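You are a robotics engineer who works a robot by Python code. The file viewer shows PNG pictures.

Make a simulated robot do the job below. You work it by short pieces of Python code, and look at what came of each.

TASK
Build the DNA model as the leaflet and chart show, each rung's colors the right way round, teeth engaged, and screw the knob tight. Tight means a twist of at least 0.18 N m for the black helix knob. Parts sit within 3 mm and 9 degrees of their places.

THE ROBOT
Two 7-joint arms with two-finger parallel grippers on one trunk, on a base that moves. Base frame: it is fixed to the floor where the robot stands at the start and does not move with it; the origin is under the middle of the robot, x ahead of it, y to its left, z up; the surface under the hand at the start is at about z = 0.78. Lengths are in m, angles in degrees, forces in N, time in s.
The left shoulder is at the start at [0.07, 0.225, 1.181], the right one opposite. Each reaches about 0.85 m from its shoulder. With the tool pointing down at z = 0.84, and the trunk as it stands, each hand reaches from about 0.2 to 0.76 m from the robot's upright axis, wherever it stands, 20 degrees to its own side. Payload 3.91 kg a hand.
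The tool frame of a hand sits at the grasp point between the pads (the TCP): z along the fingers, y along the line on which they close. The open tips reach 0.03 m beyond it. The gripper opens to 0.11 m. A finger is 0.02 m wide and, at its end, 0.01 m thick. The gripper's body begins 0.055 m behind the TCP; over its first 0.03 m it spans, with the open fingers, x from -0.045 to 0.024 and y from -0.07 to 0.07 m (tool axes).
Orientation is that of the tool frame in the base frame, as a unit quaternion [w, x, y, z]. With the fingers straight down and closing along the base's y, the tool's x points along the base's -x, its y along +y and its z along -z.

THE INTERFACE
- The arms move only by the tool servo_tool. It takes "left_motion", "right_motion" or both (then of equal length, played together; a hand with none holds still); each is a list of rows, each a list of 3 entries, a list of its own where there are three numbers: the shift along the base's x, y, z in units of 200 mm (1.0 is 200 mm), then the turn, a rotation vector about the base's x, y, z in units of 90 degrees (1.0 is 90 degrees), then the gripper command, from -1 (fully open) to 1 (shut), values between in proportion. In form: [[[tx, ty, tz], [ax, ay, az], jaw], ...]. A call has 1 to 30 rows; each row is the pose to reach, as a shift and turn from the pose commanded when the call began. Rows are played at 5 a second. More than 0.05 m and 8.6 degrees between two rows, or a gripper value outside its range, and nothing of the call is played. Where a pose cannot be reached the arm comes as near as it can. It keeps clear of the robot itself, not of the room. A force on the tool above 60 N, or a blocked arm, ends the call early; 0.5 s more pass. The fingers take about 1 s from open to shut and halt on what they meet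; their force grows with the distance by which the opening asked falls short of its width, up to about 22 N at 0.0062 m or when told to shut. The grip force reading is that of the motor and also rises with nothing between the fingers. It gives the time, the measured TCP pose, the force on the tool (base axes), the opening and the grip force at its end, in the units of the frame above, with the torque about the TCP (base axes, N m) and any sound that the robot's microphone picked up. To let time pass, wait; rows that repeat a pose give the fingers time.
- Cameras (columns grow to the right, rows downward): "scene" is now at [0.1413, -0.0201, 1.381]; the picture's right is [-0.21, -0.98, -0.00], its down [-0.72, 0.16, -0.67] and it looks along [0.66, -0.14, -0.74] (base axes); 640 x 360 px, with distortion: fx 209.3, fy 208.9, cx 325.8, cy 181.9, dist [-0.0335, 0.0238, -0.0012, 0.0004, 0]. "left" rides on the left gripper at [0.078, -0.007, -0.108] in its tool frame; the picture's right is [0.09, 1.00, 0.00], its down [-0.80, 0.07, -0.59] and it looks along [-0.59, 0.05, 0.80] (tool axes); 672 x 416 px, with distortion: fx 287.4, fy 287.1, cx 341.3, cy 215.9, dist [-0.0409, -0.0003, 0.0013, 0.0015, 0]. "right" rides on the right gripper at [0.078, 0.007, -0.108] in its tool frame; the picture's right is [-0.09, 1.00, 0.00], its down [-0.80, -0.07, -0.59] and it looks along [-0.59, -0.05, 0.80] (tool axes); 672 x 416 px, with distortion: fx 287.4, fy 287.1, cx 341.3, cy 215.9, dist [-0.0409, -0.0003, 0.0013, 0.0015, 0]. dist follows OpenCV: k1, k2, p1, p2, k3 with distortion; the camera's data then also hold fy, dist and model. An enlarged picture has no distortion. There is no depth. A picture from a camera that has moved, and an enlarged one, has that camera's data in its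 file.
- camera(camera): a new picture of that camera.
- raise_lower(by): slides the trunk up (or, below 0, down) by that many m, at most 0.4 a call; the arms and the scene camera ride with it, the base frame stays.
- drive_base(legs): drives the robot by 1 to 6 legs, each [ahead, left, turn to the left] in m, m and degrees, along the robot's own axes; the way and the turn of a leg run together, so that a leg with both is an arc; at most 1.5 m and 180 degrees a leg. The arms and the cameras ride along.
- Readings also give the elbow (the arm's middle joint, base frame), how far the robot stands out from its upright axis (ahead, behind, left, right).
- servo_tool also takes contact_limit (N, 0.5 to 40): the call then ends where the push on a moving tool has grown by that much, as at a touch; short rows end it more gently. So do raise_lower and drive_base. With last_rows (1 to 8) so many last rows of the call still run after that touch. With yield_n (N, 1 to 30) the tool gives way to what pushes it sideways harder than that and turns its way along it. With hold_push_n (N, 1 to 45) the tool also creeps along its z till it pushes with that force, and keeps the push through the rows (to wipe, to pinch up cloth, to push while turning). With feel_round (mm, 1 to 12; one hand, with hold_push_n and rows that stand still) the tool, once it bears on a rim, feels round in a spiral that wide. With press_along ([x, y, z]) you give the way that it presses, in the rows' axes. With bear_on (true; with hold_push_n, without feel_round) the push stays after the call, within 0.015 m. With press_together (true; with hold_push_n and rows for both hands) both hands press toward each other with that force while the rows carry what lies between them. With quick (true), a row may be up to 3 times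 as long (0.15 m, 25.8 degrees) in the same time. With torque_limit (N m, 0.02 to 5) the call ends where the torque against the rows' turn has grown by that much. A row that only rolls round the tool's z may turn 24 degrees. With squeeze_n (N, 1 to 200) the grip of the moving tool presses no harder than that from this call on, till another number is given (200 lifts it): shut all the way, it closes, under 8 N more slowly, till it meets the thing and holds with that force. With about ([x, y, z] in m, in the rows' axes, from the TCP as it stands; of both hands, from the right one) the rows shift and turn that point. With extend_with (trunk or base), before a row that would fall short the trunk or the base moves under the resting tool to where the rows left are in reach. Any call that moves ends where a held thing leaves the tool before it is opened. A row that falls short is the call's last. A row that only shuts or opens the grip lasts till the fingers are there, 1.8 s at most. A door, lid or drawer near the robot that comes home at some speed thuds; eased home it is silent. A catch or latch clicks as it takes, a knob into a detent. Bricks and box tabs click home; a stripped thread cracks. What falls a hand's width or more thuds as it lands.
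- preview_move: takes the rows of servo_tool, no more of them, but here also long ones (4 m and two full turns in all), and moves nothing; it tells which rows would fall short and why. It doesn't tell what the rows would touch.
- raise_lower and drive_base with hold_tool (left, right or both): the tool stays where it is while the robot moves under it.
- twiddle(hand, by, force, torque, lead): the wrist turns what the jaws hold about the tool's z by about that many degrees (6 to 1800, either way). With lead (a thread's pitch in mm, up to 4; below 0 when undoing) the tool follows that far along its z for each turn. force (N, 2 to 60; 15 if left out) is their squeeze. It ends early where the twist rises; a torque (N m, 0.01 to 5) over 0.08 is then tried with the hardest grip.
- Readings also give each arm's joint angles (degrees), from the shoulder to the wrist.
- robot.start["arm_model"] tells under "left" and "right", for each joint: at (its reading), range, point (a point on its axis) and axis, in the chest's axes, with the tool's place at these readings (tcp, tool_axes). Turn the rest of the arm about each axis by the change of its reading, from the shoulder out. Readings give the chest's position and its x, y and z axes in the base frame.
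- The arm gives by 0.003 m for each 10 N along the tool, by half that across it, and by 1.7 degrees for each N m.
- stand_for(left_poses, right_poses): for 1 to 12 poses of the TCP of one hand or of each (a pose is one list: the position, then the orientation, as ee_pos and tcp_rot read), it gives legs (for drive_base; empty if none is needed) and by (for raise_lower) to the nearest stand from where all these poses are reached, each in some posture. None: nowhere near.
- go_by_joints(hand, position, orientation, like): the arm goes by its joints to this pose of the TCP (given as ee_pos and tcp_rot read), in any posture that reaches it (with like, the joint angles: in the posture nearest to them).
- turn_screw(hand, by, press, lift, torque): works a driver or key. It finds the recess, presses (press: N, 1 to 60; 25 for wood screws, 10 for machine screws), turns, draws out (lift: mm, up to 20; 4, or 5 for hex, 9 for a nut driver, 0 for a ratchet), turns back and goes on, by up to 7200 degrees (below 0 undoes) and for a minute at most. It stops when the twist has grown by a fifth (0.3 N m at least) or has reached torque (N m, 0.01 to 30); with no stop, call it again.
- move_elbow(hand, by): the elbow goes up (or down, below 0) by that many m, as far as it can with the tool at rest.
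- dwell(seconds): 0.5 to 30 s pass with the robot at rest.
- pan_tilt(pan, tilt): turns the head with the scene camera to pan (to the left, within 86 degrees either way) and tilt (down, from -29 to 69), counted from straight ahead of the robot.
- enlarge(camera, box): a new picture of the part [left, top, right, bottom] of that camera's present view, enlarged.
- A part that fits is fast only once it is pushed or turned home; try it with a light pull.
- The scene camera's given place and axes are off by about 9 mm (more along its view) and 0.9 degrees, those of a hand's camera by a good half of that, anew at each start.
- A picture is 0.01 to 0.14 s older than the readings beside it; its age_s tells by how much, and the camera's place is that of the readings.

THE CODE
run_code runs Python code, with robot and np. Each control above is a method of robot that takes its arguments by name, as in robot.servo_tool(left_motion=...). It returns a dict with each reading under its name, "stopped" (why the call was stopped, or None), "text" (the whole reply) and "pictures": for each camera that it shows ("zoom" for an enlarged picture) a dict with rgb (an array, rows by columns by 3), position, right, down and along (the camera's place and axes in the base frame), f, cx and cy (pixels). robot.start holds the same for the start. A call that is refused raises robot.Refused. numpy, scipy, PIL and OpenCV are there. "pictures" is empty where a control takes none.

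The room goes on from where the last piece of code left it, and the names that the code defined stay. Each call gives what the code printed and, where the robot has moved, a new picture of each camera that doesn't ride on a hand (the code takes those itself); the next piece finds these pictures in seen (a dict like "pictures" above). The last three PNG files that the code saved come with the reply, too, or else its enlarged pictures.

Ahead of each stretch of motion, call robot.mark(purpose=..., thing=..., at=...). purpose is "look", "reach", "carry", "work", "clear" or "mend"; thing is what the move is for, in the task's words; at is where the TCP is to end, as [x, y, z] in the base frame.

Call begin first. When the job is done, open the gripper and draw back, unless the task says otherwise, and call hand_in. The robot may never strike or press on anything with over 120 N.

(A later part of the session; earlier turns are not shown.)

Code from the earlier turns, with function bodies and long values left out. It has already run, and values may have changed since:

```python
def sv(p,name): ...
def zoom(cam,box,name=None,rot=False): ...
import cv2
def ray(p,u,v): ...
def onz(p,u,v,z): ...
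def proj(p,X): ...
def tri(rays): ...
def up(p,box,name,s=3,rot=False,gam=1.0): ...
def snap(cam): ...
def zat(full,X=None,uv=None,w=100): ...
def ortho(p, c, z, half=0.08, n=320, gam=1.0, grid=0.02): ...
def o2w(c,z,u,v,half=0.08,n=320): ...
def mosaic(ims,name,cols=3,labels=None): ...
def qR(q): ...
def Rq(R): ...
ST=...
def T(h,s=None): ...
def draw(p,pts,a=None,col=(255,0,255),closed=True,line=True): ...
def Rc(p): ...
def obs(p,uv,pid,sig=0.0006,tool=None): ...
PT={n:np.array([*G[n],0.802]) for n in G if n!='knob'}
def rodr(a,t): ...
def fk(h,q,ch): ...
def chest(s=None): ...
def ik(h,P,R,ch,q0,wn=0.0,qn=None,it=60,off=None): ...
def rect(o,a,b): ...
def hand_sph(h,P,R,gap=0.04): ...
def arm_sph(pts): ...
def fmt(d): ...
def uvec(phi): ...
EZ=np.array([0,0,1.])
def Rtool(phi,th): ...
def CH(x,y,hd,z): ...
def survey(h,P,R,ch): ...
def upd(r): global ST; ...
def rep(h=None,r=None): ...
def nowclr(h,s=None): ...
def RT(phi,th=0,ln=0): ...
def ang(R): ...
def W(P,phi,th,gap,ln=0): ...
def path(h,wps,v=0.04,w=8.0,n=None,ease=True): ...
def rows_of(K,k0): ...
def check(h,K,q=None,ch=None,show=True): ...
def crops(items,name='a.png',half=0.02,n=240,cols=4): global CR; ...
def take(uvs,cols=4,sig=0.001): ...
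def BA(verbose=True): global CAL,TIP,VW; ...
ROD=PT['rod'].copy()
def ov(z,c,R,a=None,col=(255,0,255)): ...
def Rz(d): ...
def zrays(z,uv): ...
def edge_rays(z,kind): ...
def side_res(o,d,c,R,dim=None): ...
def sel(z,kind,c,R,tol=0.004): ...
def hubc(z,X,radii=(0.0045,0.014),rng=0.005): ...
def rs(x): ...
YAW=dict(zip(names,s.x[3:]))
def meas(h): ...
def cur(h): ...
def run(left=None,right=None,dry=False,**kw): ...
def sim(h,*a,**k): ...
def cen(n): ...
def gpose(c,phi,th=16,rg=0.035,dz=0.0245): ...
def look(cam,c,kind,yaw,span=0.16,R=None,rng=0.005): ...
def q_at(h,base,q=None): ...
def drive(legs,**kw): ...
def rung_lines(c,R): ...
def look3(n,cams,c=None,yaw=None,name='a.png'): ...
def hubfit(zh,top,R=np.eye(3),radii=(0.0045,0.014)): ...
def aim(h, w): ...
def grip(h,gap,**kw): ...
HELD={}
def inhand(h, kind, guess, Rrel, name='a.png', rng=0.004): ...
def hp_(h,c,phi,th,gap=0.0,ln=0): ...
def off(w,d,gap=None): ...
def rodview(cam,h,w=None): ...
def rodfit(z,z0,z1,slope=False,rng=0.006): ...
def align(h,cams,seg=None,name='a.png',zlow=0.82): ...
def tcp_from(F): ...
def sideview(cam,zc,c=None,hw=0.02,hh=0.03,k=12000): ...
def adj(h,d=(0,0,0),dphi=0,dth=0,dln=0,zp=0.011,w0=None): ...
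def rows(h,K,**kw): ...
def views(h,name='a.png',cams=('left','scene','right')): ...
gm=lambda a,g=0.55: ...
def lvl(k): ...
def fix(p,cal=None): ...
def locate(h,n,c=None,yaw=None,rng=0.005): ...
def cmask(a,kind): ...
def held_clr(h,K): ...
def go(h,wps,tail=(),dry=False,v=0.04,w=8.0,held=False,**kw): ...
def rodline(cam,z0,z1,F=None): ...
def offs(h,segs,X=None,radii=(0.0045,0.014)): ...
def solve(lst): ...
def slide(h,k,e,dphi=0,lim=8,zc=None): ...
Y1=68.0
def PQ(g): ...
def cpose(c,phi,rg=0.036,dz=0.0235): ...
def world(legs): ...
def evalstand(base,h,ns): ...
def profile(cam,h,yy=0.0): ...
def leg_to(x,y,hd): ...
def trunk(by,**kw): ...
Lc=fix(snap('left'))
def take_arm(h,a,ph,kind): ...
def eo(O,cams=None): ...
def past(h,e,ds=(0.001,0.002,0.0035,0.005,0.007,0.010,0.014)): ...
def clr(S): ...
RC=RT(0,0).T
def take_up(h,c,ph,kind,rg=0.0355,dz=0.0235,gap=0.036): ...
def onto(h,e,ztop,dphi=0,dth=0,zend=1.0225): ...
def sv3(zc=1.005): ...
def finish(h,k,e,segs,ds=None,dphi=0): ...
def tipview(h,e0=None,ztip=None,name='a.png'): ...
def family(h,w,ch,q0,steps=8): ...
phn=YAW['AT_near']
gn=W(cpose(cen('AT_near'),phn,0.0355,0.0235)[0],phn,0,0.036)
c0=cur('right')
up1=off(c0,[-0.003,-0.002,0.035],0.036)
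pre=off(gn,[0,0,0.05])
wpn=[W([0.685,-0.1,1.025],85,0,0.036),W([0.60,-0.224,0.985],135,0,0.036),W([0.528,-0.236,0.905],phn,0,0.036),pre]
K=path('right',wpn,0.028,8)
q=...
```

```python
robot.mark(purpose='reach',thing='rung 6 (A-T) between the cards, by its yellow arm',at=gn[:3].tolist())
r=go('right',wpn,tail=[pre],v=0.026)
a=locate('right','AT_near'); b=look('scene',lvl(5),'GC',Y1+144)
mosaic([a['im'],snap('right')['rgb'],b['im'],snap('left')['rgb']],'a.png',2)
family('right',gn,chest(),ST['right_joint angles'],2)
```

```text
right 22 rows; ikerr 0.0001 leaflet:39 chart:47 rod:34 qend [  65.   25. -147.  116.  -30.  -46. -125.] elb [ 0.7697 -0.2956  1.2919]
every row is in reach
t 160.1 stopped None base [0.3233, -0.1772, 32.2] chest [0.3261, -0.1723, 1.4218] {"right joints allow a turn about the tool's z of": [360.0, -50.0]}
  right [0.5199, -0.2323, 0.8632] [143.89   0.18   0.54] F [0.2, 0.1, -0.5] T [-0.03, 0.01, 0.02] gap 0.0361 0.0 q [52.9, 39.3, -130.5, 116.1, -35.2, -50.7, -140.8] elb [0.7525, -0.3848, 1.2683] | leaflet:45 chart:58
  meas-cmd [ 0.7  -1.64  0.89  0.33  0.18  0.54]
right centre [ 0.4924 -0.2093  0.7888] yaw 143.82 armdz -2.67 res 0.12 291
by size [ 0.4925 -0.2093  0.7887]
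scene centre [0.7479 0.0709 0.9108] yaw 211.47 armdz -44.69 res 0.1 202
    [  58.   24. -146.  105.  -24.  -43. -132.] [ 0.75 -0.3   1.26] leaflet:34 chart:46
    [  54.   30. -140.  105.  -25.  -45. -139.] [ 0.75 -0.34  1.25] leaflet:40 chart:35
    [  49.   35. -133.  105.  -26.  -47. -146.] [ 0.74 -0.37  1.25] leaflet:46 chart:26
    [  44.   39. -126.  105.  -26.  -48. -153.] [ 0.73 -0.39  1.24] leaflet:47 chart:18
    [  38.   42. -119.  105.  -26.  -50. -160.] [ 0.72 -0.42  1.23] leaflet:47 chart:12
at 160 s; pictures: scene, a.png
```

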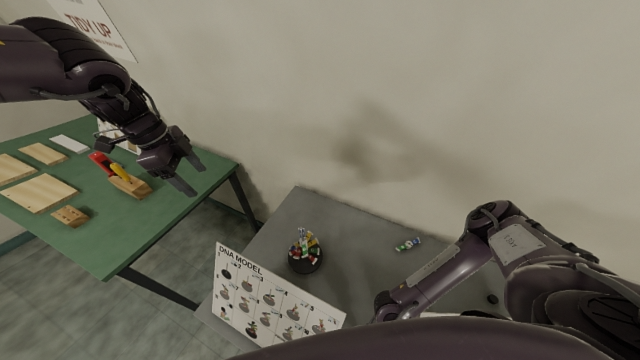

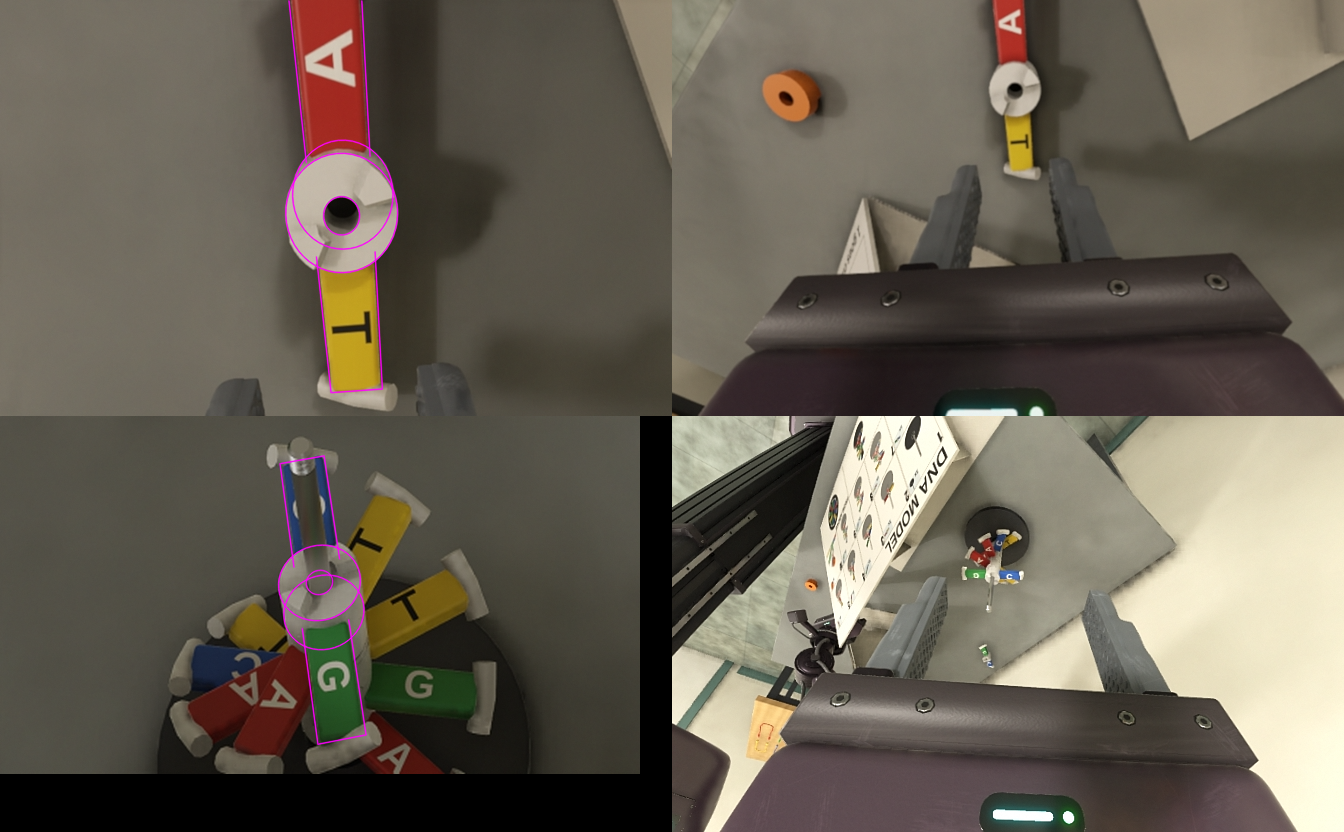

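```python
F=snap('right'); zsp=fix(zat(F,uv=proj(fix(F),PT['spacer'])[0],w=130)); t=hubfit(zsp,hubc(zsp,PT['spacer'])); print('spacer top',t)
ims=take_up('right',a['cc'],a['yaw'],'AT'); HELD['right']['R']=RC
F=snap('right'); zsp2=fix(zat(F,uv=proj(fix(F),t)[0],w=150)); t2=hubfit(zsp2,hubc(zsp2,t)); print('spacer top',t2)
im=zsp2['rgb'].copy(); tt=np.linspace(0,6.283,60)
for dz in (0,-0.012,-0.014): draw(zsp2,t2+np.c_[0.014*np.cos(tt),0.014*np.sin(tt),0*tt+dz],im)
mosaic(ims[2:]+[im],'a.png',2)
ph=Y1; c0=cur('right'); hv=hp_('right',ROD+[0,0,0.015],ph,0)
wp6=[off(c0,[0,0,0.05]),W([0.53,-0.236,0.915],phn,0,0),W([0.60,-0.224,0.99],138,0,0),W([0.70,-0.11,1.06],100,0,0),off(hv,[0,0,0.02])]
go('right',wp6,tail=[off(hv,[0,0,d]) for d in (0.012,0.005,0,0)],held=True,dry=True,v=0.028)
```

```text
spacer top [ 0.4038 -0.3171  0.7911]
t 161.9 stopped None base [0.3233, -0.1772, 32.2] chest [0.326, -0.1724, 1.4218] {"right joints allow a turn about the tool's z of": [360.0, -40.0]}
  right [0.5188, -0.2309, 0.8124] [143.89   0.03   0.47] F [1.5, -0.3, 0.2] T [0.02, 0.02, -0.02] gap 0.0361 0.2 q [49.1, 34.1, -132.7, 105.2, -27.2, -46.6, -145.2] elb [0.7404, -0.3636, 1.2422] | leaflet:30 chart:28
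  meas-cmd right [-1.6  -2.3   1.02  0.07  0.03  0.47]
in hand [34.0835 -0.0882 22.8839] dyaw,pitch [0.07 4.99] res 0.18 world [ 0.4911 -0.211   0.7895]
t 162.9 stopped None base [0.3233, -0.1772, 32.2] chest [0.326, -0.1724, 1.4218] {'left_mean force': [-0.01, -0.16, 0.32], 'right_mean force': [0.21, 0.02, 0.02], "right joints allow a turn about the tool's z of": [360.0, -40.0]}
  right [0.5196, -0.2294, 0.8115] [143.89   0.43   0.22] F [0.1, -0.5, 0.1] T [0.0, -0.01, -0.02] gap 0.0139 21.8 q [49.0, 33.9, -132.8, 105.2, -26.9, -47.3, -145.2] elb [0.7381, -0.3639, 1.243] | leaflet:29 chart:28
in hand [33.3596 -0.2531 22.592 ] dyaw,pitch [0.5  7.71] res 0.13 world [ 0.4926 -0.2101  0.7887]
spacer top [ 0.4039 -0.3179  0.7911]
right 25 rows; ikerr 0.0002 leaflet:32 chart:35 rod:42 qend [ 82.  17. -99.  86. -78.  -7. -58.] elb [ 0.7821 -0.2346  1.3768]
held leaflet:22 chart:66 lribs:64 rod:18
every row is in reach
at 163 s; pictures: scene, a.png
```

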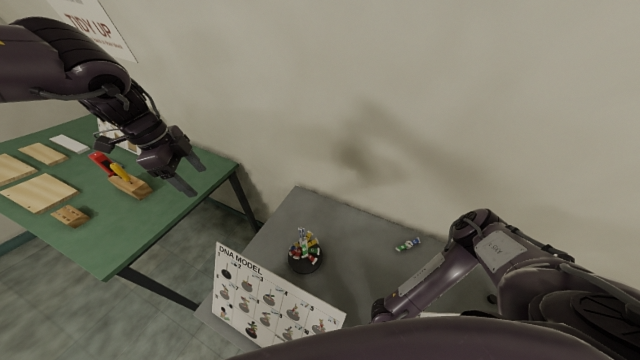

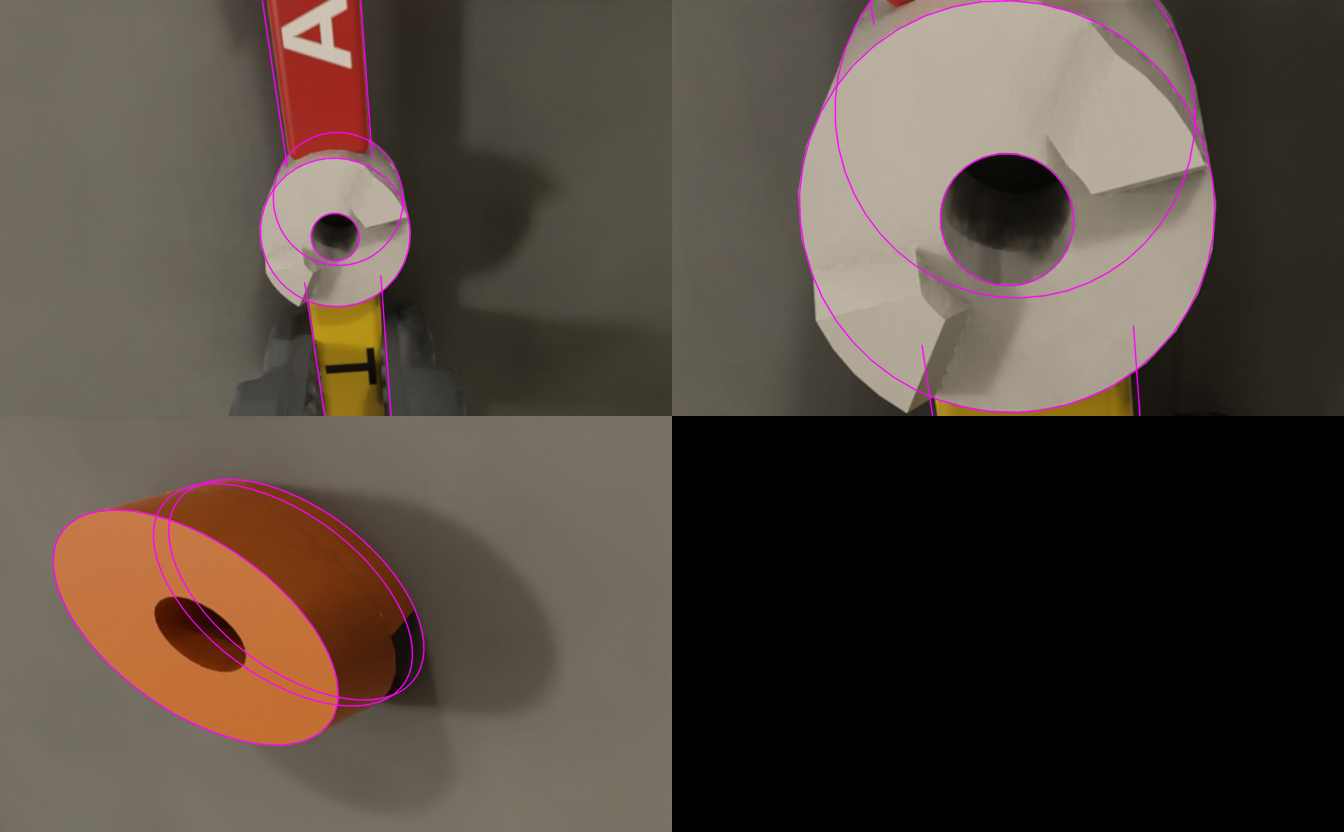

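```python
def unwrap(z,top,H,r=0.014,a0=None,span=100,g=0.6):
    d=np.array(z['position'])-top; a0=round(np.degrees(np.arctan2(d[1],d[0]))/10)*10 if a0 is None else a0
    an=a0+np.arange(-span,span,0.2); zs=-np.arange(-0.002,H+0.003,0.0001)
    X=top+r*np.stack([np.cos(np.radians(an)),np.sin(np.radians(an)),0*an],1)[None]+zs[:,None,None]*EZ
    uv=proj(z,X.reshape(-1,3)).reshape(len(zs),-1,2).astype(np.float32); a=gm(cv2.remap(z['rgb'],uv[...,0],uv[...,1],cv2.INTER_CUBIC),g).copy()
    for k in range(0,len(an),100): cv2.line(a,(k,0),(k,14),(0,255,255)); cv2.putText(a,str(int(round(an[k]))),(k+2,12),0,0.4,(0,255,255),1)
    return a
mosaic([unwrap(zsp2,t2,0.014),unwrap(zsp,t,0.014)],'b.png',1); PT['spacer']=0.5*(t+t2)
wp6[1][1]-=0.004; wp6[2][1]-=0.004
robot.mark(purpose='carry',thing='rung 6 (A-T) onto the rod',at=hp_('right',lvl(6),ph,0)[:3].tolist())
r=go('right',wp6,tail=[off(hv,[0,0,d]) for d in (0.012,0.005,0,0)],held=True,v=0.028)
i1=inhand('right','AT',HELD['right']['c'],RC,None); HELD['right']['R']=RC
O=offs('right',{'left':(0.945,0.99)})
mosaic([i1[1],rodview('left','right')[1],rodview('scene','right')[1]],'a.png',2)
mosaic([sideview('left',1.02,hh=0.025)[0],sideview('scene',1.01,hh=0.025)[0]],'c.png',2)
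```

```text
right 25 rows; ikerr 0.0001 leaflet:32 chart:35 rod:42 qend [  82.   17. -100.   86.  -77.   -7.  -58.] elb [ 0.7823 -0.2342  1.3785]
held leaflet:24 chart:62 lribs:66 rod:18
every row is in reach
t 168.6 stopped None base [0.3233, -0.1772, 32.2] chest [0.3273, -0.1712, 1.4222] {"right joints allow a turn about the tool's z of": [230.0, -140.0]}
  right [0.7363, 0.0399, 1.0501] [67.98  0.06  0.32] F [-0.1, -0.2, -0.4] T [-0.02, 0.01, 0.0] gap 0.0139 21.2 q [90.7, 15.8, -110.5, 89.3, -69.3, 1.0, -52.6] elb [0.7823, -0.2287, 1.4183] | rod:41
  meas-cmd [-0.13 -0.32 -0.09 -0.02  0.06  0.32]
in hand [33.4394 -0.2502 22.5875] dyaw,pitch [1.04 1.6 ] res 0.21 world [0.7485 0.071  1.0275]
left n [0.91 0.41] rod [ 1.44 -1.33  4.01] res 0.046 offset plumb 0.21, by line 0.31
at 169 s; pictures: scene, b.png, a.png, c.png
```

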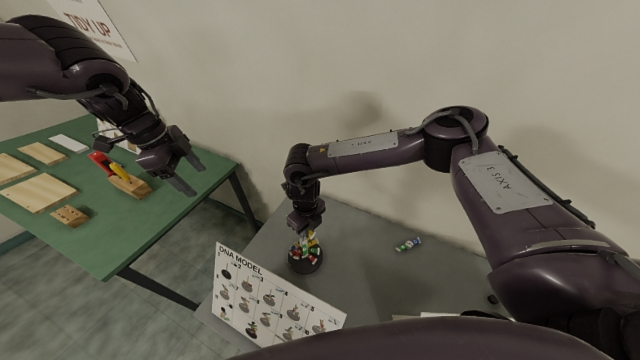

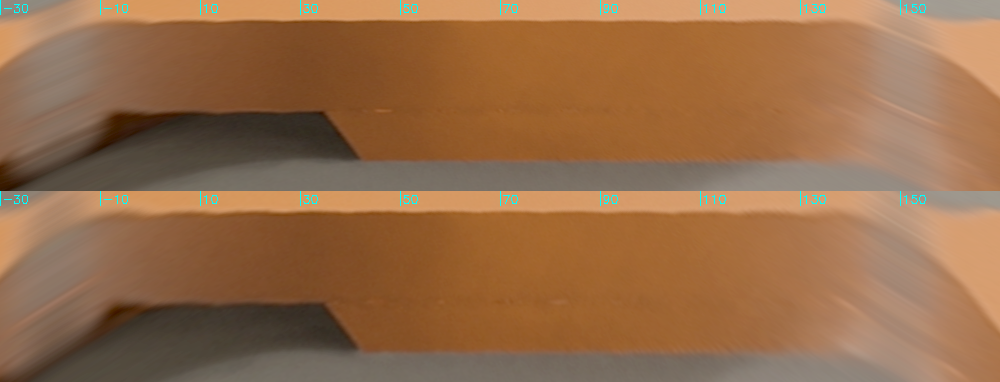

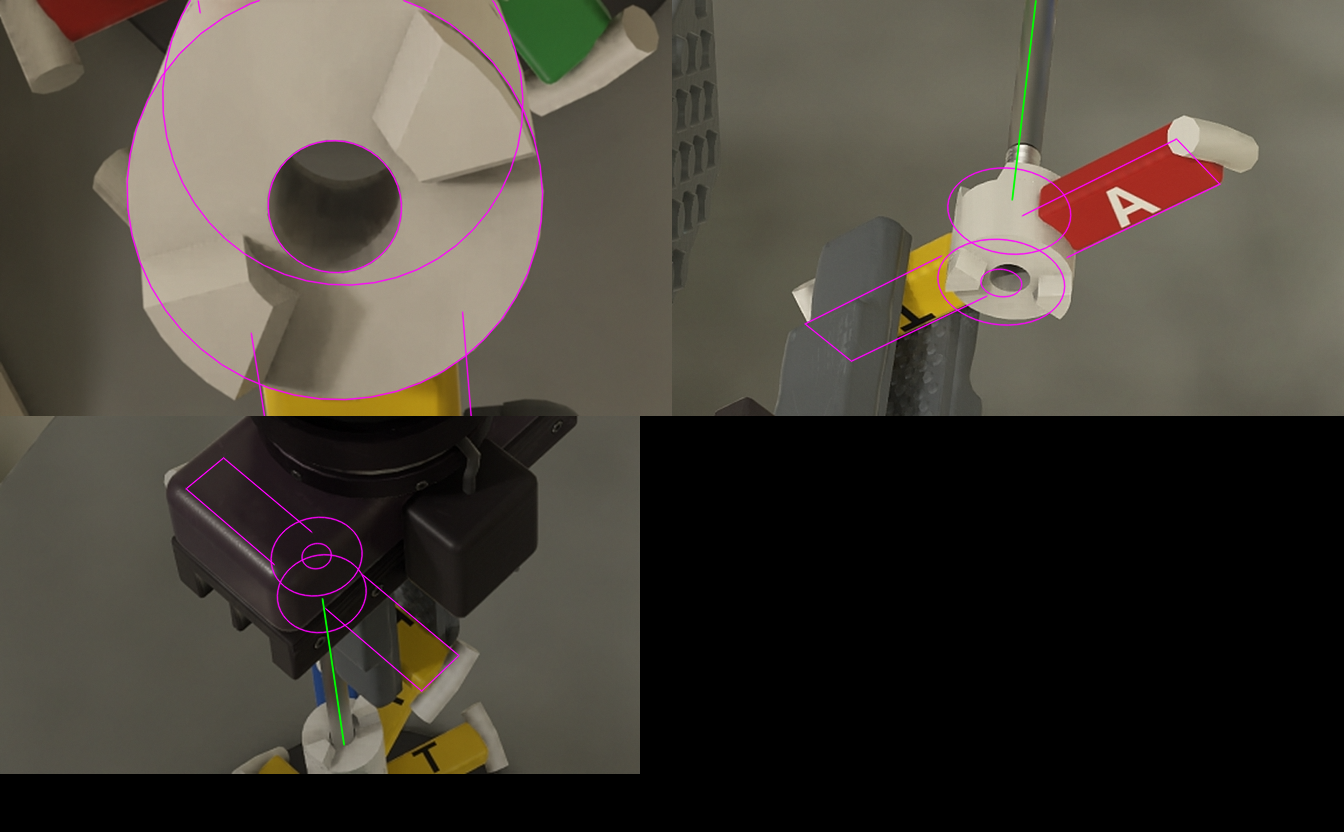

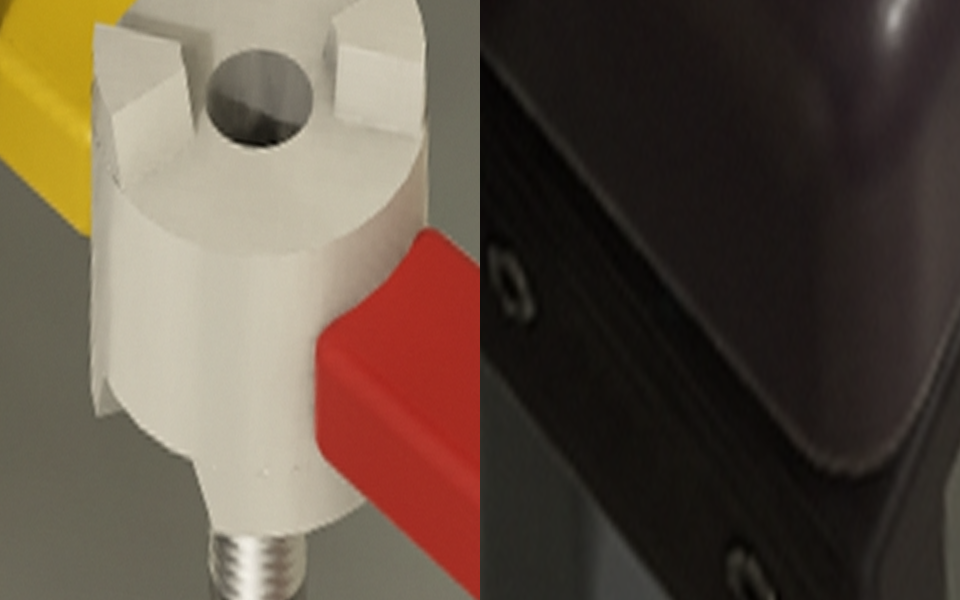

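```python
r=onto('right',[0.0002,0.0,0],1.0382,dphi=-0.5)
O=offs('right',{'left':(0.945,0.978)})
e=tipview('right'); mosaic([sideview('left',1.003,hh=0.028)[0]],'b.png',1)
```

```text
t 170.0 stopped None base [0.3233, -0.1772, 32.2] chest [0.3274, -0.1712, 1.4222] {"right joints allow a turn about the tool's z of": [230.0, -140.0]}
  right [0.7361, 0.0386, 1.0355] [67.73  0.32  0.35] F [0.7, -0.6, -0.2] T [-0.08, -0.04, -0.02] gap 0.0139 22.1 q [89.0, 15.3, -111.4, 88.0, -68.1, 0.0, -52.8] elb [0.7836, -0.2251, 1.4081] | rod:32
left n [0.91 0.41] rod [ 1.48 -2.85  4.01] res 0.056 offset plumb -0.48, by line -0.30
in hand [33.4513 -0.2459 22.562 ] dyaw,pitch [-0.36 -0.7 ] res 0.74 world [0.7484 0.0696 1.0128]
hub-tip [2.    1.125] top z 1.0237549337423681
at 170 s; pictures: scene, a.png, b.png
```

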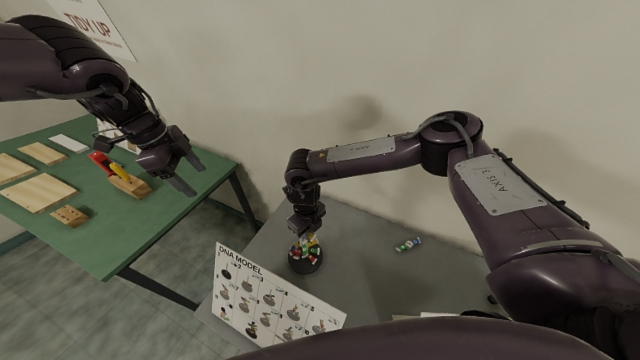

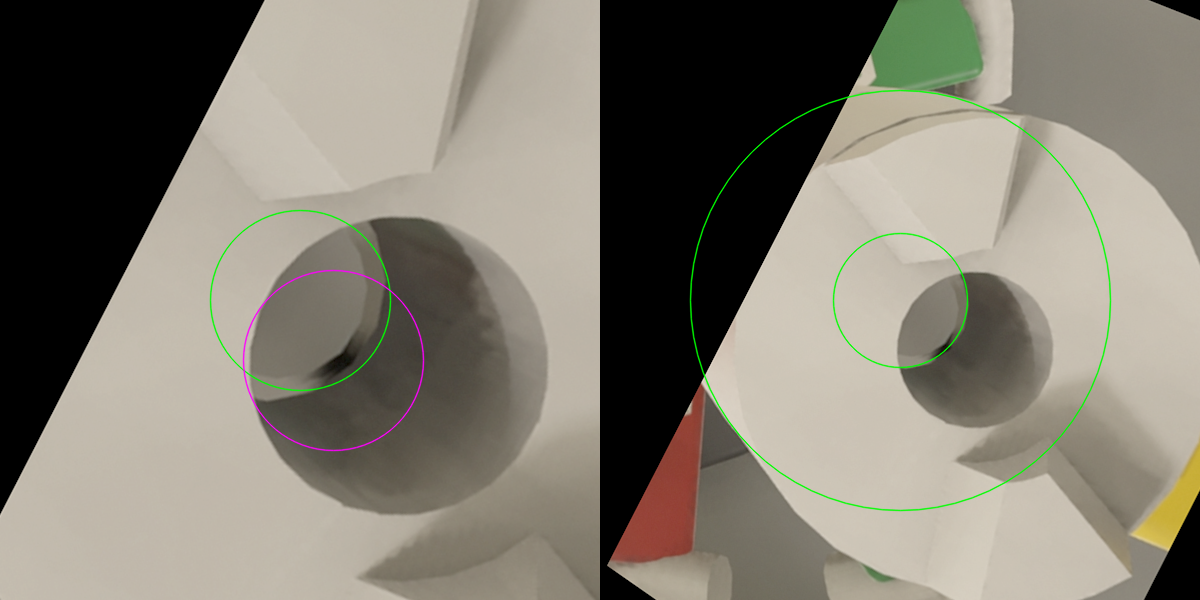

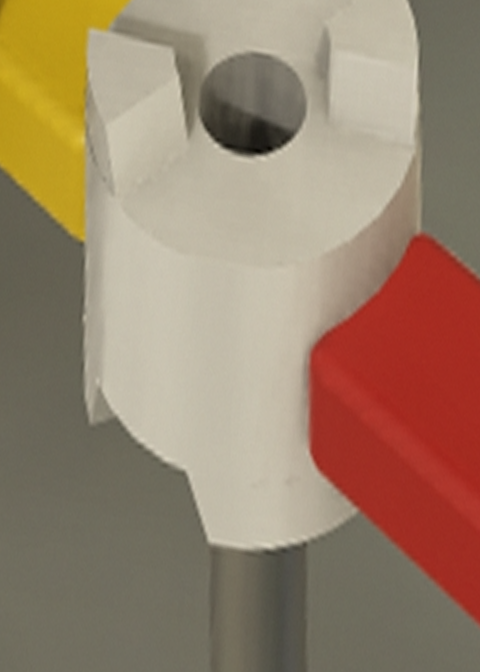

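```python
r=finish('right',6,[-0.00025,-0.0005,0],{'left':(0.94,0.965)})
```

```text
t 171.8 stopped None base [0.3233, -0.1772, 32.2] chest [0.3274, -0.1711, 1.4222] {"right joints allow a turn about the tool's z of": [230.0, -140.0]}
  right [0.7349, 0.0393, 1.0222] [67.67  0.16  0.38] F [1.5, -0.8, -0.1] T [0.02, -0.03, 0.01] gap 0.0139 22.1 q [87.6, 14.6, -112.2, 86.6, -66.9, -0.8, -53.4] elb [0.7817, -0.2245, 1.4002] | rod:25
left n [0.91 0.41] rod [ 1.41 12.05  3.9 ] res 0.092 offset plumb -0.52, by line -1.22
e [-1.1143 -0.5064]
t 174.8 stopped None base [0.3233, -0.1772, 32.2] chest [0.3273, -0.1712, 1.4222] {"right joints allow a turn about the tool's z of": [250.0, -130.0]}
  right [0.7363, 0.0407, 0.9594] [67.67  0.16  0.38] F [0.2, -0.5, -0.3] T [-0.02, 0.0, -0.04] gap 0.0139 21.9 q [80.8, 11.4, -115.8, 78.4, -61.1, -3.3, -57.5] elb [0.7708, -0.2095, 1.3654] | rod:6 stack:30
t 176.3 stopped stopped in row 5 (right hand): the force on the tool changed by as much as was asked; the commanded pose now lies on the row's line, as far along as the tool got base [0.3233, -0.1772, 32.2] chest [0.3274, -0.1713, 1.4221] {"right joints allow a turn about the tool's z of": [250.0, -130.0], 'stopped in row 5 (right hand)': "the force on the tool changed by as much as was asked; the commanded pose now lies on the row's line, as far along as the tool got"}
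  right [0.7353, 0.0397, 0.9561] [67.67  0.16  0.38] F [-0.4, -0.6, -1.6] T [-0.04, 0.01, -0.01] gap 0.0139 22.3 q [80.5, 11.2, -116.0, 78.0, -60.8, -3.4, -57.7] elb [0.7694, -0.2113, 1.3608] | rod:6 stack:27
hub centre [0.7476 0.0707 0.9334] want [0.7487 0.0712 0.9328]
at 176 s; pictures: scene, a.png
```

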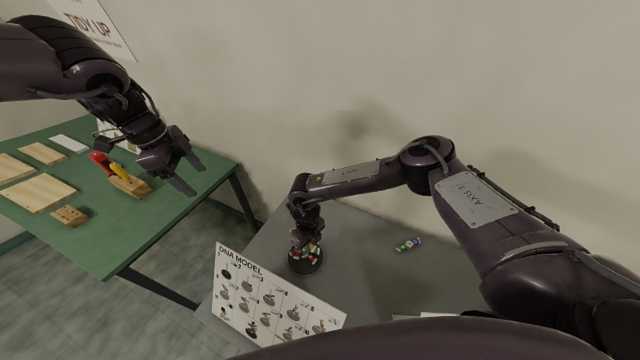

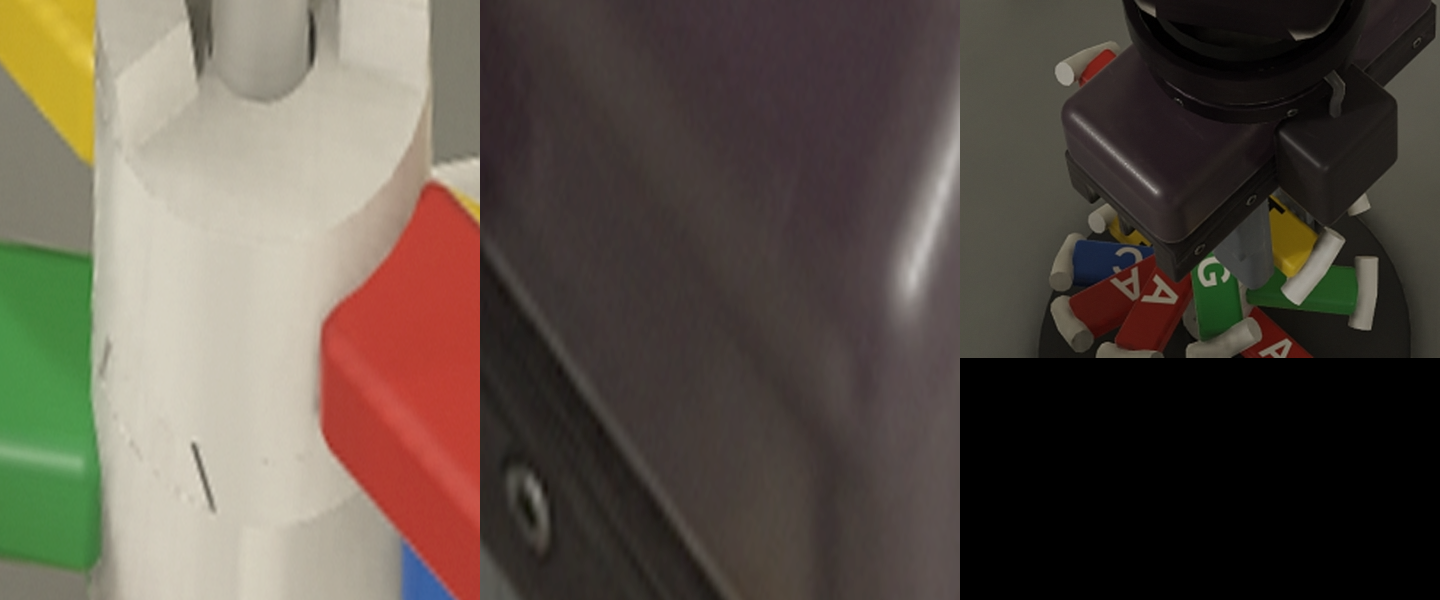

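```python
STACK=6
phr=YAW['GC_r']-360
for base in [(0.318,-0.175,32.2,1.332),(0.32,-0.24,32.2,1.34),(0.325,-0.27,32.2,1.38)]:
  for th in (8,):
    w=W(gpose(cen('GC_r'),phr,th,0.034,0.024)[0],phr,th,0.036); print(base,th,'hand',fmt(clr(hand_sph('right',w[:3],RT(phr,th))))); family('right',w,CH(*base),[50,75,-128,45,-10,42,135],2)
    w=W(gpose(lvl(7),-76,th,0.034,0.024)[0],-76,th,0.036); print('r7',ik('right',w[:3],RT(-76,th),CH(*base),[85,15,-105,80,-65,5,70]))
```

```text
(0.318, -0.175, 32.2, 1.332) 8 hand chart:46 cribs:50
    [  57.   82. -147.   53.    6.   27.  140.] [ 0.69 -0.56  1.29] chart:7 cribs:72
    [  53.   83. -140.   53.    3.   27.  137.] [ 0.69 -0.56  1.29] chart:8 cribs:72
    [  46.   84. -131.   53.    0.   27.  134.] [ 0.68 -0.57  1.29] chart:10 cribs:73
    [  39.   84. -122.   53.   -2.   27.  132.] [ 0.68 -0.57  1.29] chart:11 cribs:74
    [  32.   85. -113.   53.   -4.   27.  130.] [ 0.68 -0.57  1.29] chart:12 cribs:74
r7 (array([  86.483 ,   25.4774, -102.9213,   92.3286,  -67.7561,   -2.7943,   84.5177]), np.float64(0.00015379645031892876))
(0.32, -0.24, 32.2, 1.34) 8 hand chart:46 cribs:50
    [  72.   87. -147.   67.  -10.   17.  129.] [ 0.68 -0.64  1.32] chart:17
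    [  67.   87. -141.   67.  -11.   17.  128.] [ 0.68 -0.64  1.32] chart:18
    [  59.   88. -132.   67.  -11.   16.  128.] [ 0.68 -0.64  1.32] chart:18
    [  51.   88. -123.   66.  -12.   16.  127.] [ 0.68 -0.64  1.31] chart:18
    [  43.   88. -115.   66.  -13.   16.  126.] [ 0.68 -0.64  1.31] chart:19
r7 (array([  85.5537,   12.6658, -103.3038,   76.8492,  -67.2378,    0.2169,   82.726 ]), np.float64(4.9360092130427014e-05))
(0.325, -0.27, 32.2, 1.38) 8 hand chart:46 cribs:50
    [  62.   78. -147.   65.   -1.   13.  140.] [ 0.71 -0.64  1.33] chart:16
    [  57.   79. -139.   65.   -3.   13.  137.] [ 0.71 -0.65  1.33] chart:17
    [  50.   80. -130.   65.   -6.   13.  135.] [ 0.7  -0.65  1.33] chart:18
    [  43.   81. -121.   65.   -8.   13.  132.] [ 0.7  -0.65  1.33] chart:19
    [  36.   82. -111.   65.  -10.   13.  130.] [ 0.69 -0.66  1.33] chart:19
r7 (array([  81.4275,    4.8539, -105.7951,   65.2343,  -63.6564,    0.6834,   79.6162]), np.float64(0.00018718201409514515))
at 176 s; pictures: none, as the robot has not moved
```

```python
TH=4
def wC(c,ph,th=TH,rg=0.027,gap=0.036): return W(gpose(c,ph,th,-rg,0.024)[0],ph,th,gap)
for base in [(0.318,-0.175,32.2,1.28),(0.32,-0.24,32.2,1.34),(0.325,-0.27,32.2,1.38),(0.325,-0.29,32.2,1.42)]:
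    w=wC(cen('GC_r'),phr); print(base,'hand',fmt(clr(hand_sph('right',w[:3],RT(phr,TH))))); family('right',w,CH(*base),[50,75,-128,45,-10,42,135],1)
    for n,w,q0 in [('r7',wC(lvl(7),-76),[85,15,-105,80,-65,5,70]),('r7 hover',wC(ROD+[0,0,0.035],-76),[85,15,-105,80,-65,5,70]),('GC2',wC(cen('GC2'),133),[80,45,-135,70,-35,10,-155]),('r8',wC(lvl(8),140),[97,0,-119,62,-67,20,-127])]:
        q,e=ik('right',w[:3],RT(*w[3:6]),CH(*base),q0); print('  ',n,q.round(),round(e,4),fmt(clr(np.r_[arm_sph(fk('right',q,CH(*base))[2]),hand_sph('right',w[:3],RT(*w[3:6]))])))
```

```text
(0.318, -0.175, 32.2, 1.28) hand wall:30
    [  63.   79. -143.   39.  -11.   42.  132.] [ 0.7  -0.55  1.24] chart:69 wall:33
    [  59.   79. -135.   38.  -16.   42.  127.] [ 0.7  -0.55  1.23] chart:70 wall:33
    [  54.   79. -126.   37.  -21.   41.  122.] [ 0.7  -0.55  1.23] chart:71 wall:33
   r7 [  92.   11. -100.   80.  -77.    4.   88.] 0.0 rod:15 stack:27
   r7 hover [102.  12. -96.  82. -84.  12.  89.] 0.0002 rod:59
   GC2 [  94.   58. -143.   77.  -43.    8. -167.] 0.0 wall:20
   r8 [ 106.   11. -115.   86.  -72.   15. -124.] 0.0 rod:22 stack:51
(0.32, -0.24, 32.2, 1.34) hand wall:30
    [  58.   74. -139.   45.   -9.   33.  138.] [ 0.72 -0.6   1.28] chart:75 wall:33
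    [  54.   75. -131.   45.  -14.   32.  133.] [ 0.71 -0.6   1.28] chart:77 wall:33
    [  49.   75. -122.   44.  -18.   32.  128.] [ 0.71 -0.6   1.27] chart:78 wall:33
   r7 [  86.   -5. -106.   56.  -71.    6.   80.] 0.0 rod:15 stack:27
   r7 hover [  95.   -3. -100.   61.  -79.   10.   83.] 0.0 rod:59
   GC2 [  82.   44. -139.   66.  -38.   10. -159.] 0.0 wall:20
   r8 [  97.   -4. -120.   64.  -68.   17. -128.] 0.0 rod:22 stack:51
(0.325, -0.27, 32.2, 1.38) hand wall:30
    [  51.   68. -136.   43.   -5.   30.  143.] [ 0.73 -0.61  1.29] chart:77 wall:33
    [  47.   69. -128.   43.  -10.   29.  138.] [ 0.72 -0.61  1.29] chart:79 wall:33
    [  43.   70. -119.   42.  -15.   29.  133.] [ 0.72 -0.62  1.29] chart:80 wall:33
   r7 [  80.  -16. -110.   37.  -68.   10.   74.] 0.0 rod:15 stack:27
   r7 hover [  91.  -11. -104.   48.  -76.   11.   79.] 0.0002 rod:59
   GC2 [  74.   36. -137.   57.  -35.   11. -156.] 0.0001 wall:20
   r8 [  91.  -13. -125.   50.  -66.   20. -130.] 0.0 rod:22 stack:51
(0.325, -0.29, 32.2, 1.42) hand wall:30
    [  41.   60. -133.   33.    0.   31.  151.] [ 0.73 -0.61  1.29] chart:72 wall:33
    [  39.   60. -125.   33.   -6.   31.  144.] [ 0.72 -0.61  1.29] chart:75 wall:33
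    [  36.   61. -117.   32.  -11.   30.  138.] [ 0.72 -0.61  1.28] chart:77 wall:33
   r7 [  79.  -23. -131.   30.  -55.   26.   84.] 0.0117 rod:15 stack:27
   r7 hover [  86.  -20. -110.   32.  -73.   15.   73.] 0.0002 rod:59
   GC2 [  66.   28. -137.   44.  -33.   16. -155.] 0.0 wall:20
   r8 [  82.  -23. -133.   31.  -64.   26. -135.] 0.0 rod:22 stack:51
at 176 s; pictures: none, as the robot has not moved
```

```python
for uv in [(58,335),(0,300)]:
    o_,d_=ray(Lc,*uv); print('chest edge',[o_+d_*k for k in (0.4,0.5,0.6)])
c0=cur('right'); up1=off(c0,[-0.001,-0.003,0.035],0.036)
robot.mark(purpose='clear',thing='rung 6',at=up1[:3].tolist())
grip('right',0.036)
gr=wC(cen('GC_r'),phr); pre=off(gr,[-0.004,0,0.04])
robot.mark(purpose='reach',thing='rung 7 (C-G) behind the chart, by its blue arm',at=gr[:3].tolist())
r=go('right',[up1,W([0.745,-0.06,1.03],50,0,0.036),W([0.84,-0.40,1.10],-100,2,0.036)],w=8.4)
b=look('scene',lvl(6),'AT',Y1); b2=look('left',lvl(6),'AT',Y1); mosaic([b['im'],b2['im']],'a.png',2)
```

```text
chest edge [array([0.5224, 0.0025, 1.1854]), array([ 0.5016, -0.0932,  1.1649]), array([ 0.4808, -0.1888,  1.1445])]
chest edge [array([0.4698, 0.0211, 1.1719]), array([ 0.4359, -0.0699,  1.1481]), array([ 0.4019, -0.1609,  1.1243])]
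t 177.2 stopped None base [0.3233, -0.1772, 32.2] chest [0.3272, -0.1711, 1.4222] {'left_mean force': [-0.07, -0.08, 0.12], 'right_mean force': [-0.09, -0.7, -0.38], "right joints allow a turn about the tool's z of": [250.0, -130.0]}
  right [0.7351, 0.0402, 0.9564] [67.67  0.25  0.45] F [0.5, -0.6, 0.2] T [0.01, -0.02, 0.01] gap 0.036 0.0 q [80.5, 11.1, -116.0, 77.9, -60.9, -3.3, -57.7] elb [0.7694, -0.2113, 1.3608] | rod:6 stack:13
right 23 rows; ikerr 0.0001 rod:20 stack:30 qend [  98.  100. -108.  113.  -79.   -4.   54.] elb [ 0.6299 -0.598   1.4125]
every row is in reach
t 182.9 stopped None base [0.3233, -0.1772, 32.2] chest [0.3266, -0.1751, 1.42] {"right joints allow a turn about the tool's z of": [110.0, -220.0]}
  right [0.8405, -0.4006, 1.0995] [-100.22    1.85   -0.25] F [-0.5, -0.6, -0.4] T [-0.01, -0.05, 0.0] gap 0.036 0.1 q [96.1, 100.3, -106.0, 113.7, -79.6, -3.7, 55.1] elb [0.6295, -0.603, 1.4145] | 
  meas-cmd [ 0.5  -0.6  -0.5  -0.22 -0.15 -0.25]
scene centre [0.7479 0.0715 0.9328] yaw 67.68 armdz 0.98 res 0.3 125
left centre [0.7479 0.0741 0.9328] yaw 67.42 armdz -0.31 res 0.19 256
at 183 s; pictures: scene, a.png
```

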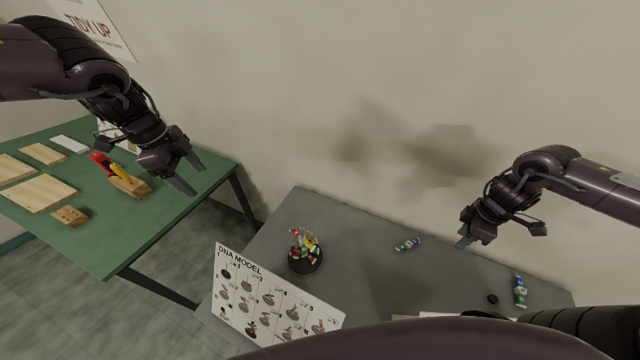

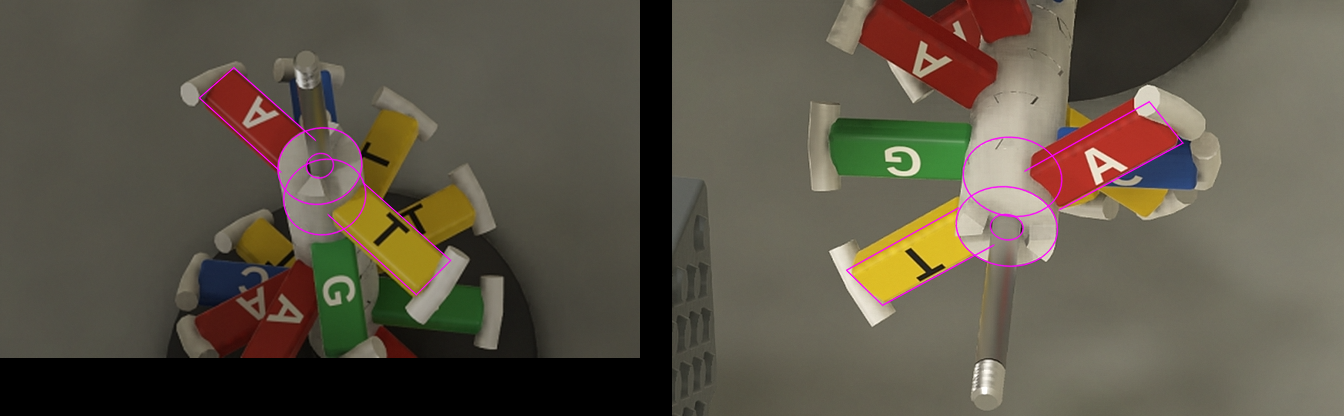

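```python
Y1=67.7
r=trunk(-0.135)
if not r['stopped']:
    Lw=[W([0.665,0.30,1.15],118,19,0.076)]; Rw=[W([0.89,-0.62,0.88],-140,3,0.036),off(pre,[-0.012,0.01,0.008]),pre]
    Rw[1][3]+=6
    K=run(Lw,Rw,dry=True,v=0.03,w=7)
```

```text
t 185.1 stopped None base [0.3233, -0.1772, 32.2] chest [0.3254, -0.1761, 1.2856] {}
  left [0.6602, 0.3002, 1.1338] [118.16  11.99  -0.09] F [0.0, 0.6, 0.0] T [0.0, 0.0, -0.03] gap 0.0762 0.0 q [130.0, 38.6, -131.6, 89.3, -66.4, 39.2, 44.9] elb [0.335, 0.3044, 1.4335] | 
  right [0.8405, -0.3989, 0.9653] [-100.22    1.85   -0.25] F [1.3, 0.5, 0.2] T [-0.01, 0.02, 0.0] gap 0.036 0.1 q [100.0, 100.5, -109.3, 113.5, -80.4, -4.1, 55.0] elb [0.6288, -0.6038, 1.2726] | 
left 17 rows; ikerr 0.0001  qend [ 129.   40. -130.   86.  -65.   45.   43.] elb [0.3299 0.3069 1.4269]
right 17 rows; ikerr 0.0001 chart:51 wall:34 qend [  84.   85. -147.   44.  -31.   38.  113.] elb [ 0.6879 -0.5648  1.2651]
every row is in reach
at 185 s; pictures: scene
```

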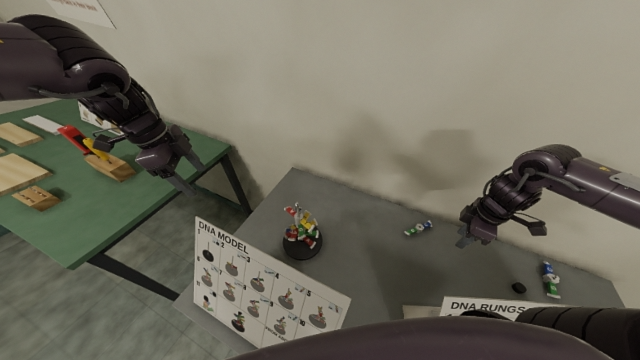

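```python
run(Lw,Rw,v=0.03,w=7,hold=1)
a=locate('right','GC_r')
F=snap('right'); Zk4=fix(zat(F,uv=proj(fix(F),[0.83,-0.633,0.79])[0],w=170))
mosaic([a['im'],F['rgb'],gm(Zk4['rgb']),snap('left')['rgb']],'a.png',2)
```

```text
t 189.8 stopped None base [0.3233, -0.1772, 32.2] chest [0.3259, -0.1762, 1.2868] {"left joints allow a turn about the tool's z of": [220.0, -130.0], "right joints allow a turn about the tool's z of": [70.0, -280.0]}
  left [0.6649, 0.2997, 1.1503] [118.3   18.89  -0.02] F [0.5, 0.4, -0.5] T [0.01, -0.01, 0.01] gap 0.0762 0.0 q [127.4, 42.2, -126.5, 86.4, -68.2, 42.4, 41.6] elb [0.3259, 0.3155, 1.4223] | 
  right [0.9149, -0.7356, 0.8511] [171.86   4.12  -0.18] F [-0.3, -0.4, 0.6] T [0.01, -0.02, 0.01] gap 0.036 0.1 q [75.1, 86.1, -134.7, 43.8, -34.6, 36.4, 109.3] elb [0.6813, -0.5681, 1.262] | chart:75 wall:34
  meas-cmd left [-0.1  -0.3   0.3   0.3  -0.11 -0.02]
  meas-cmd right [-0.34 -0.98 -1.66  0.13  0.12 -0.18]
right centre [ 0.8979 -0.7314  0.7888] yaw 169.69 armdz -6.01 res 0.12 276
by size [ 0.8979 -0.7314  0.7889]
at 190 s; pictures: scene, a.png
```

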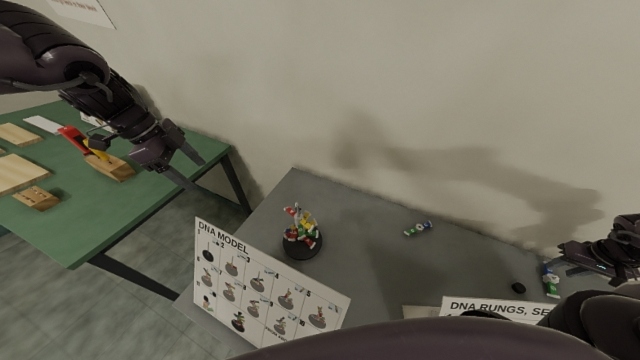

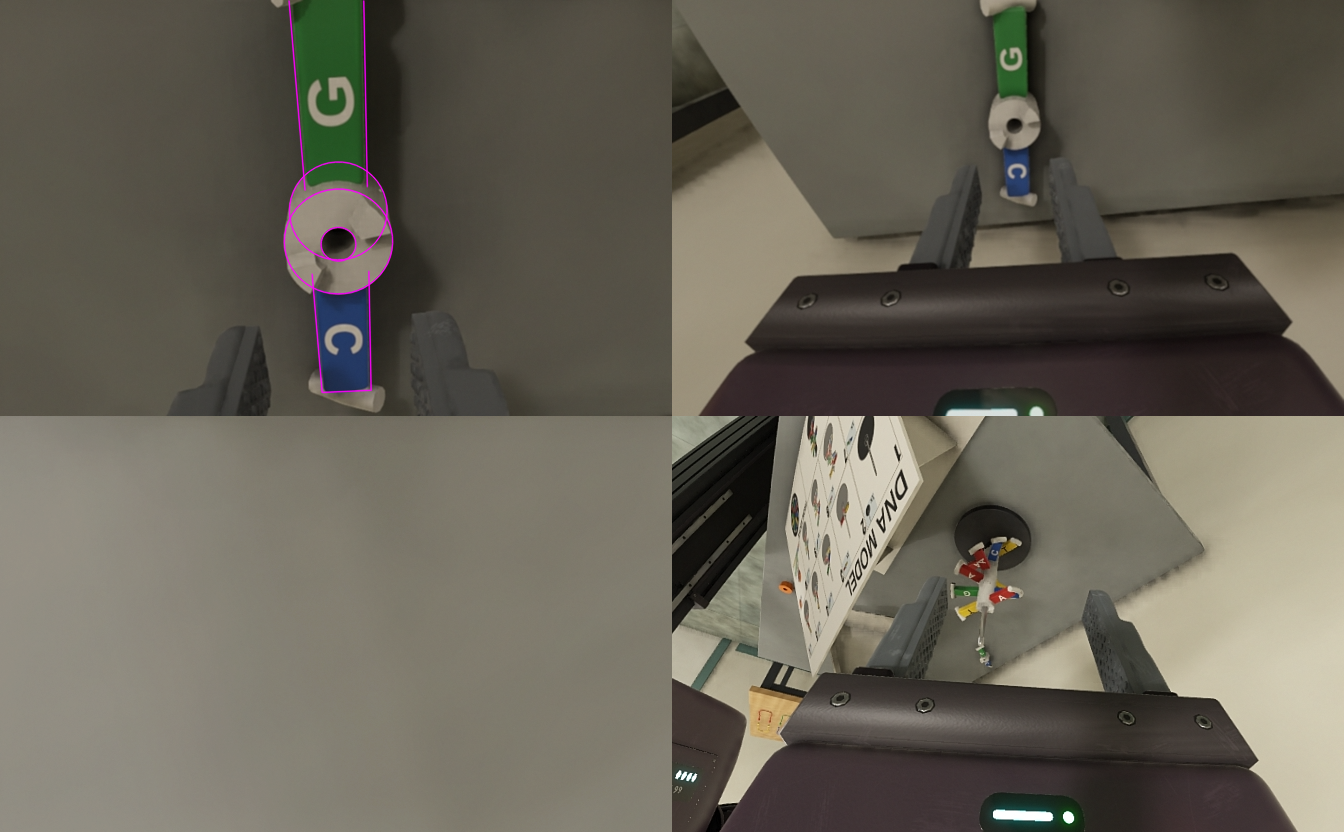

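```python
RC4=RT(0,TH).T
def take_C(h,c,ph,kind,rg=0.029):
    w=wC(c,ph,rg=rg); want=RT(ph,TH).T@(c-w[:3]); g=aim(h,w)
    run(**{h:[g]},v=0.016); i0=inhand(h,kind,want,RC4,None); c_open=HELD[h]['c'].copy(); print('want',want*1e3)
    if np.linalg.norm(c_open-want)>0.004: mosaic(i0,'a.png',2); raise Exception('off')
    grip(h,0.0); i1=inhand(h,kind,c_open,RC4,None); HELD[h]['R']=RC4; return i0+i1
ims=take_C('right',a['cc'],170.3-360,'GC'); mosaic(ims,'a.png',2)
ph=Y1+216-360; c0=cur('right'); hv=hp_('right',ROD+[0,0,0.015],ph,TH)
wp7=[off(c0,[-0.006,0.005,0.045]),W([0.885,-0.58,0.90],-150,TH,0),W([0.80,-0.15,1.07],-95,TH,0),off(hv,[0,0,0.025])]
go('right',wp7,tail=[off(hv,[0,0,d]) for d in (0.014,0.005,0,0)],held=True,dry=True)
```

```text
t 191.0 stopped None base [0.3233, -0.1772, 32.2] chest [0.3261, -0.1761, 1.2868] {"right joints allow a turn about the tool's z of": [70.0, -310.0]}
  right [0.9255, -0.7366, 0.8135] [170.7    3.92   0.14] F [0.0, 0.5, 0.2] T [0.0, -0.02, -0.02] gap 0.036 0.1 q [54.7, 77.3, -131.8, 34.8, -15.1, 43.5, 128.7] elb [0.7031, -0.5443, 1.23] | chart:72 wall:23
  meas-cmd right [ 0.3  -1.57 -0.96  0.4  -0.08  0.14]
in hand [28.9321  0.1595 21.5287] dyaw,pitch [-0.31  4.05] res 0.45 world [ 0.8985 -0.7321  0.79  ]
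want [28.9294 -0.     21.9771]
t 191.9 stopped None base [0.3233, -0.1772, 32.2] chest [0.3261, -0.1761, 1.2868] {'left_mean force': [-0.17, 0.04, 0.07], 'right_mean force': [0.08, 0.0, 0.22], "right joints allow a turn about the tool's z of": [70.0, -310.0]}
  right [0.9258, -0.7366, 0.814] [170.13   3.8    0.02] F [1.4, -0.4, 0.7] T [0.0, -0.01, 0.0] gap 0.0141 21.7 q [54.7, 77.2, -131.7, 34.7, -15.4, 43.6, 129.0] elb [0.7031, -0.5443, 1.23] | chart:73 wall:23
in hand [29.3007 -0.076  21.9626] dyaw,pitch [ 0.37 -4.82] res 0.86 world [ 0.8984 -0.7319  0.7901]
right 30 rows; ikerr 0.0991 chart:53 cribs:68 wall:26 rod:39 qend [-66. 147.  68. 109. -59.  14.  97.] elb [ 0.7837 -0.3289  1.3863]
held cribs:73 wall:27 rod:24
right hand would fall short: row 23, 24, 25, 26, 27, 28, 29, 30 (row 23: joint 1, 2 at its end (1 is at the shoulder); short by 0.04 m and 3.0 degrees; another posture of the arm reaches the last pose; with extend_with the robot looks for a place from which the rows are in reach)
at 192 s; pictures: scene, a.png
```

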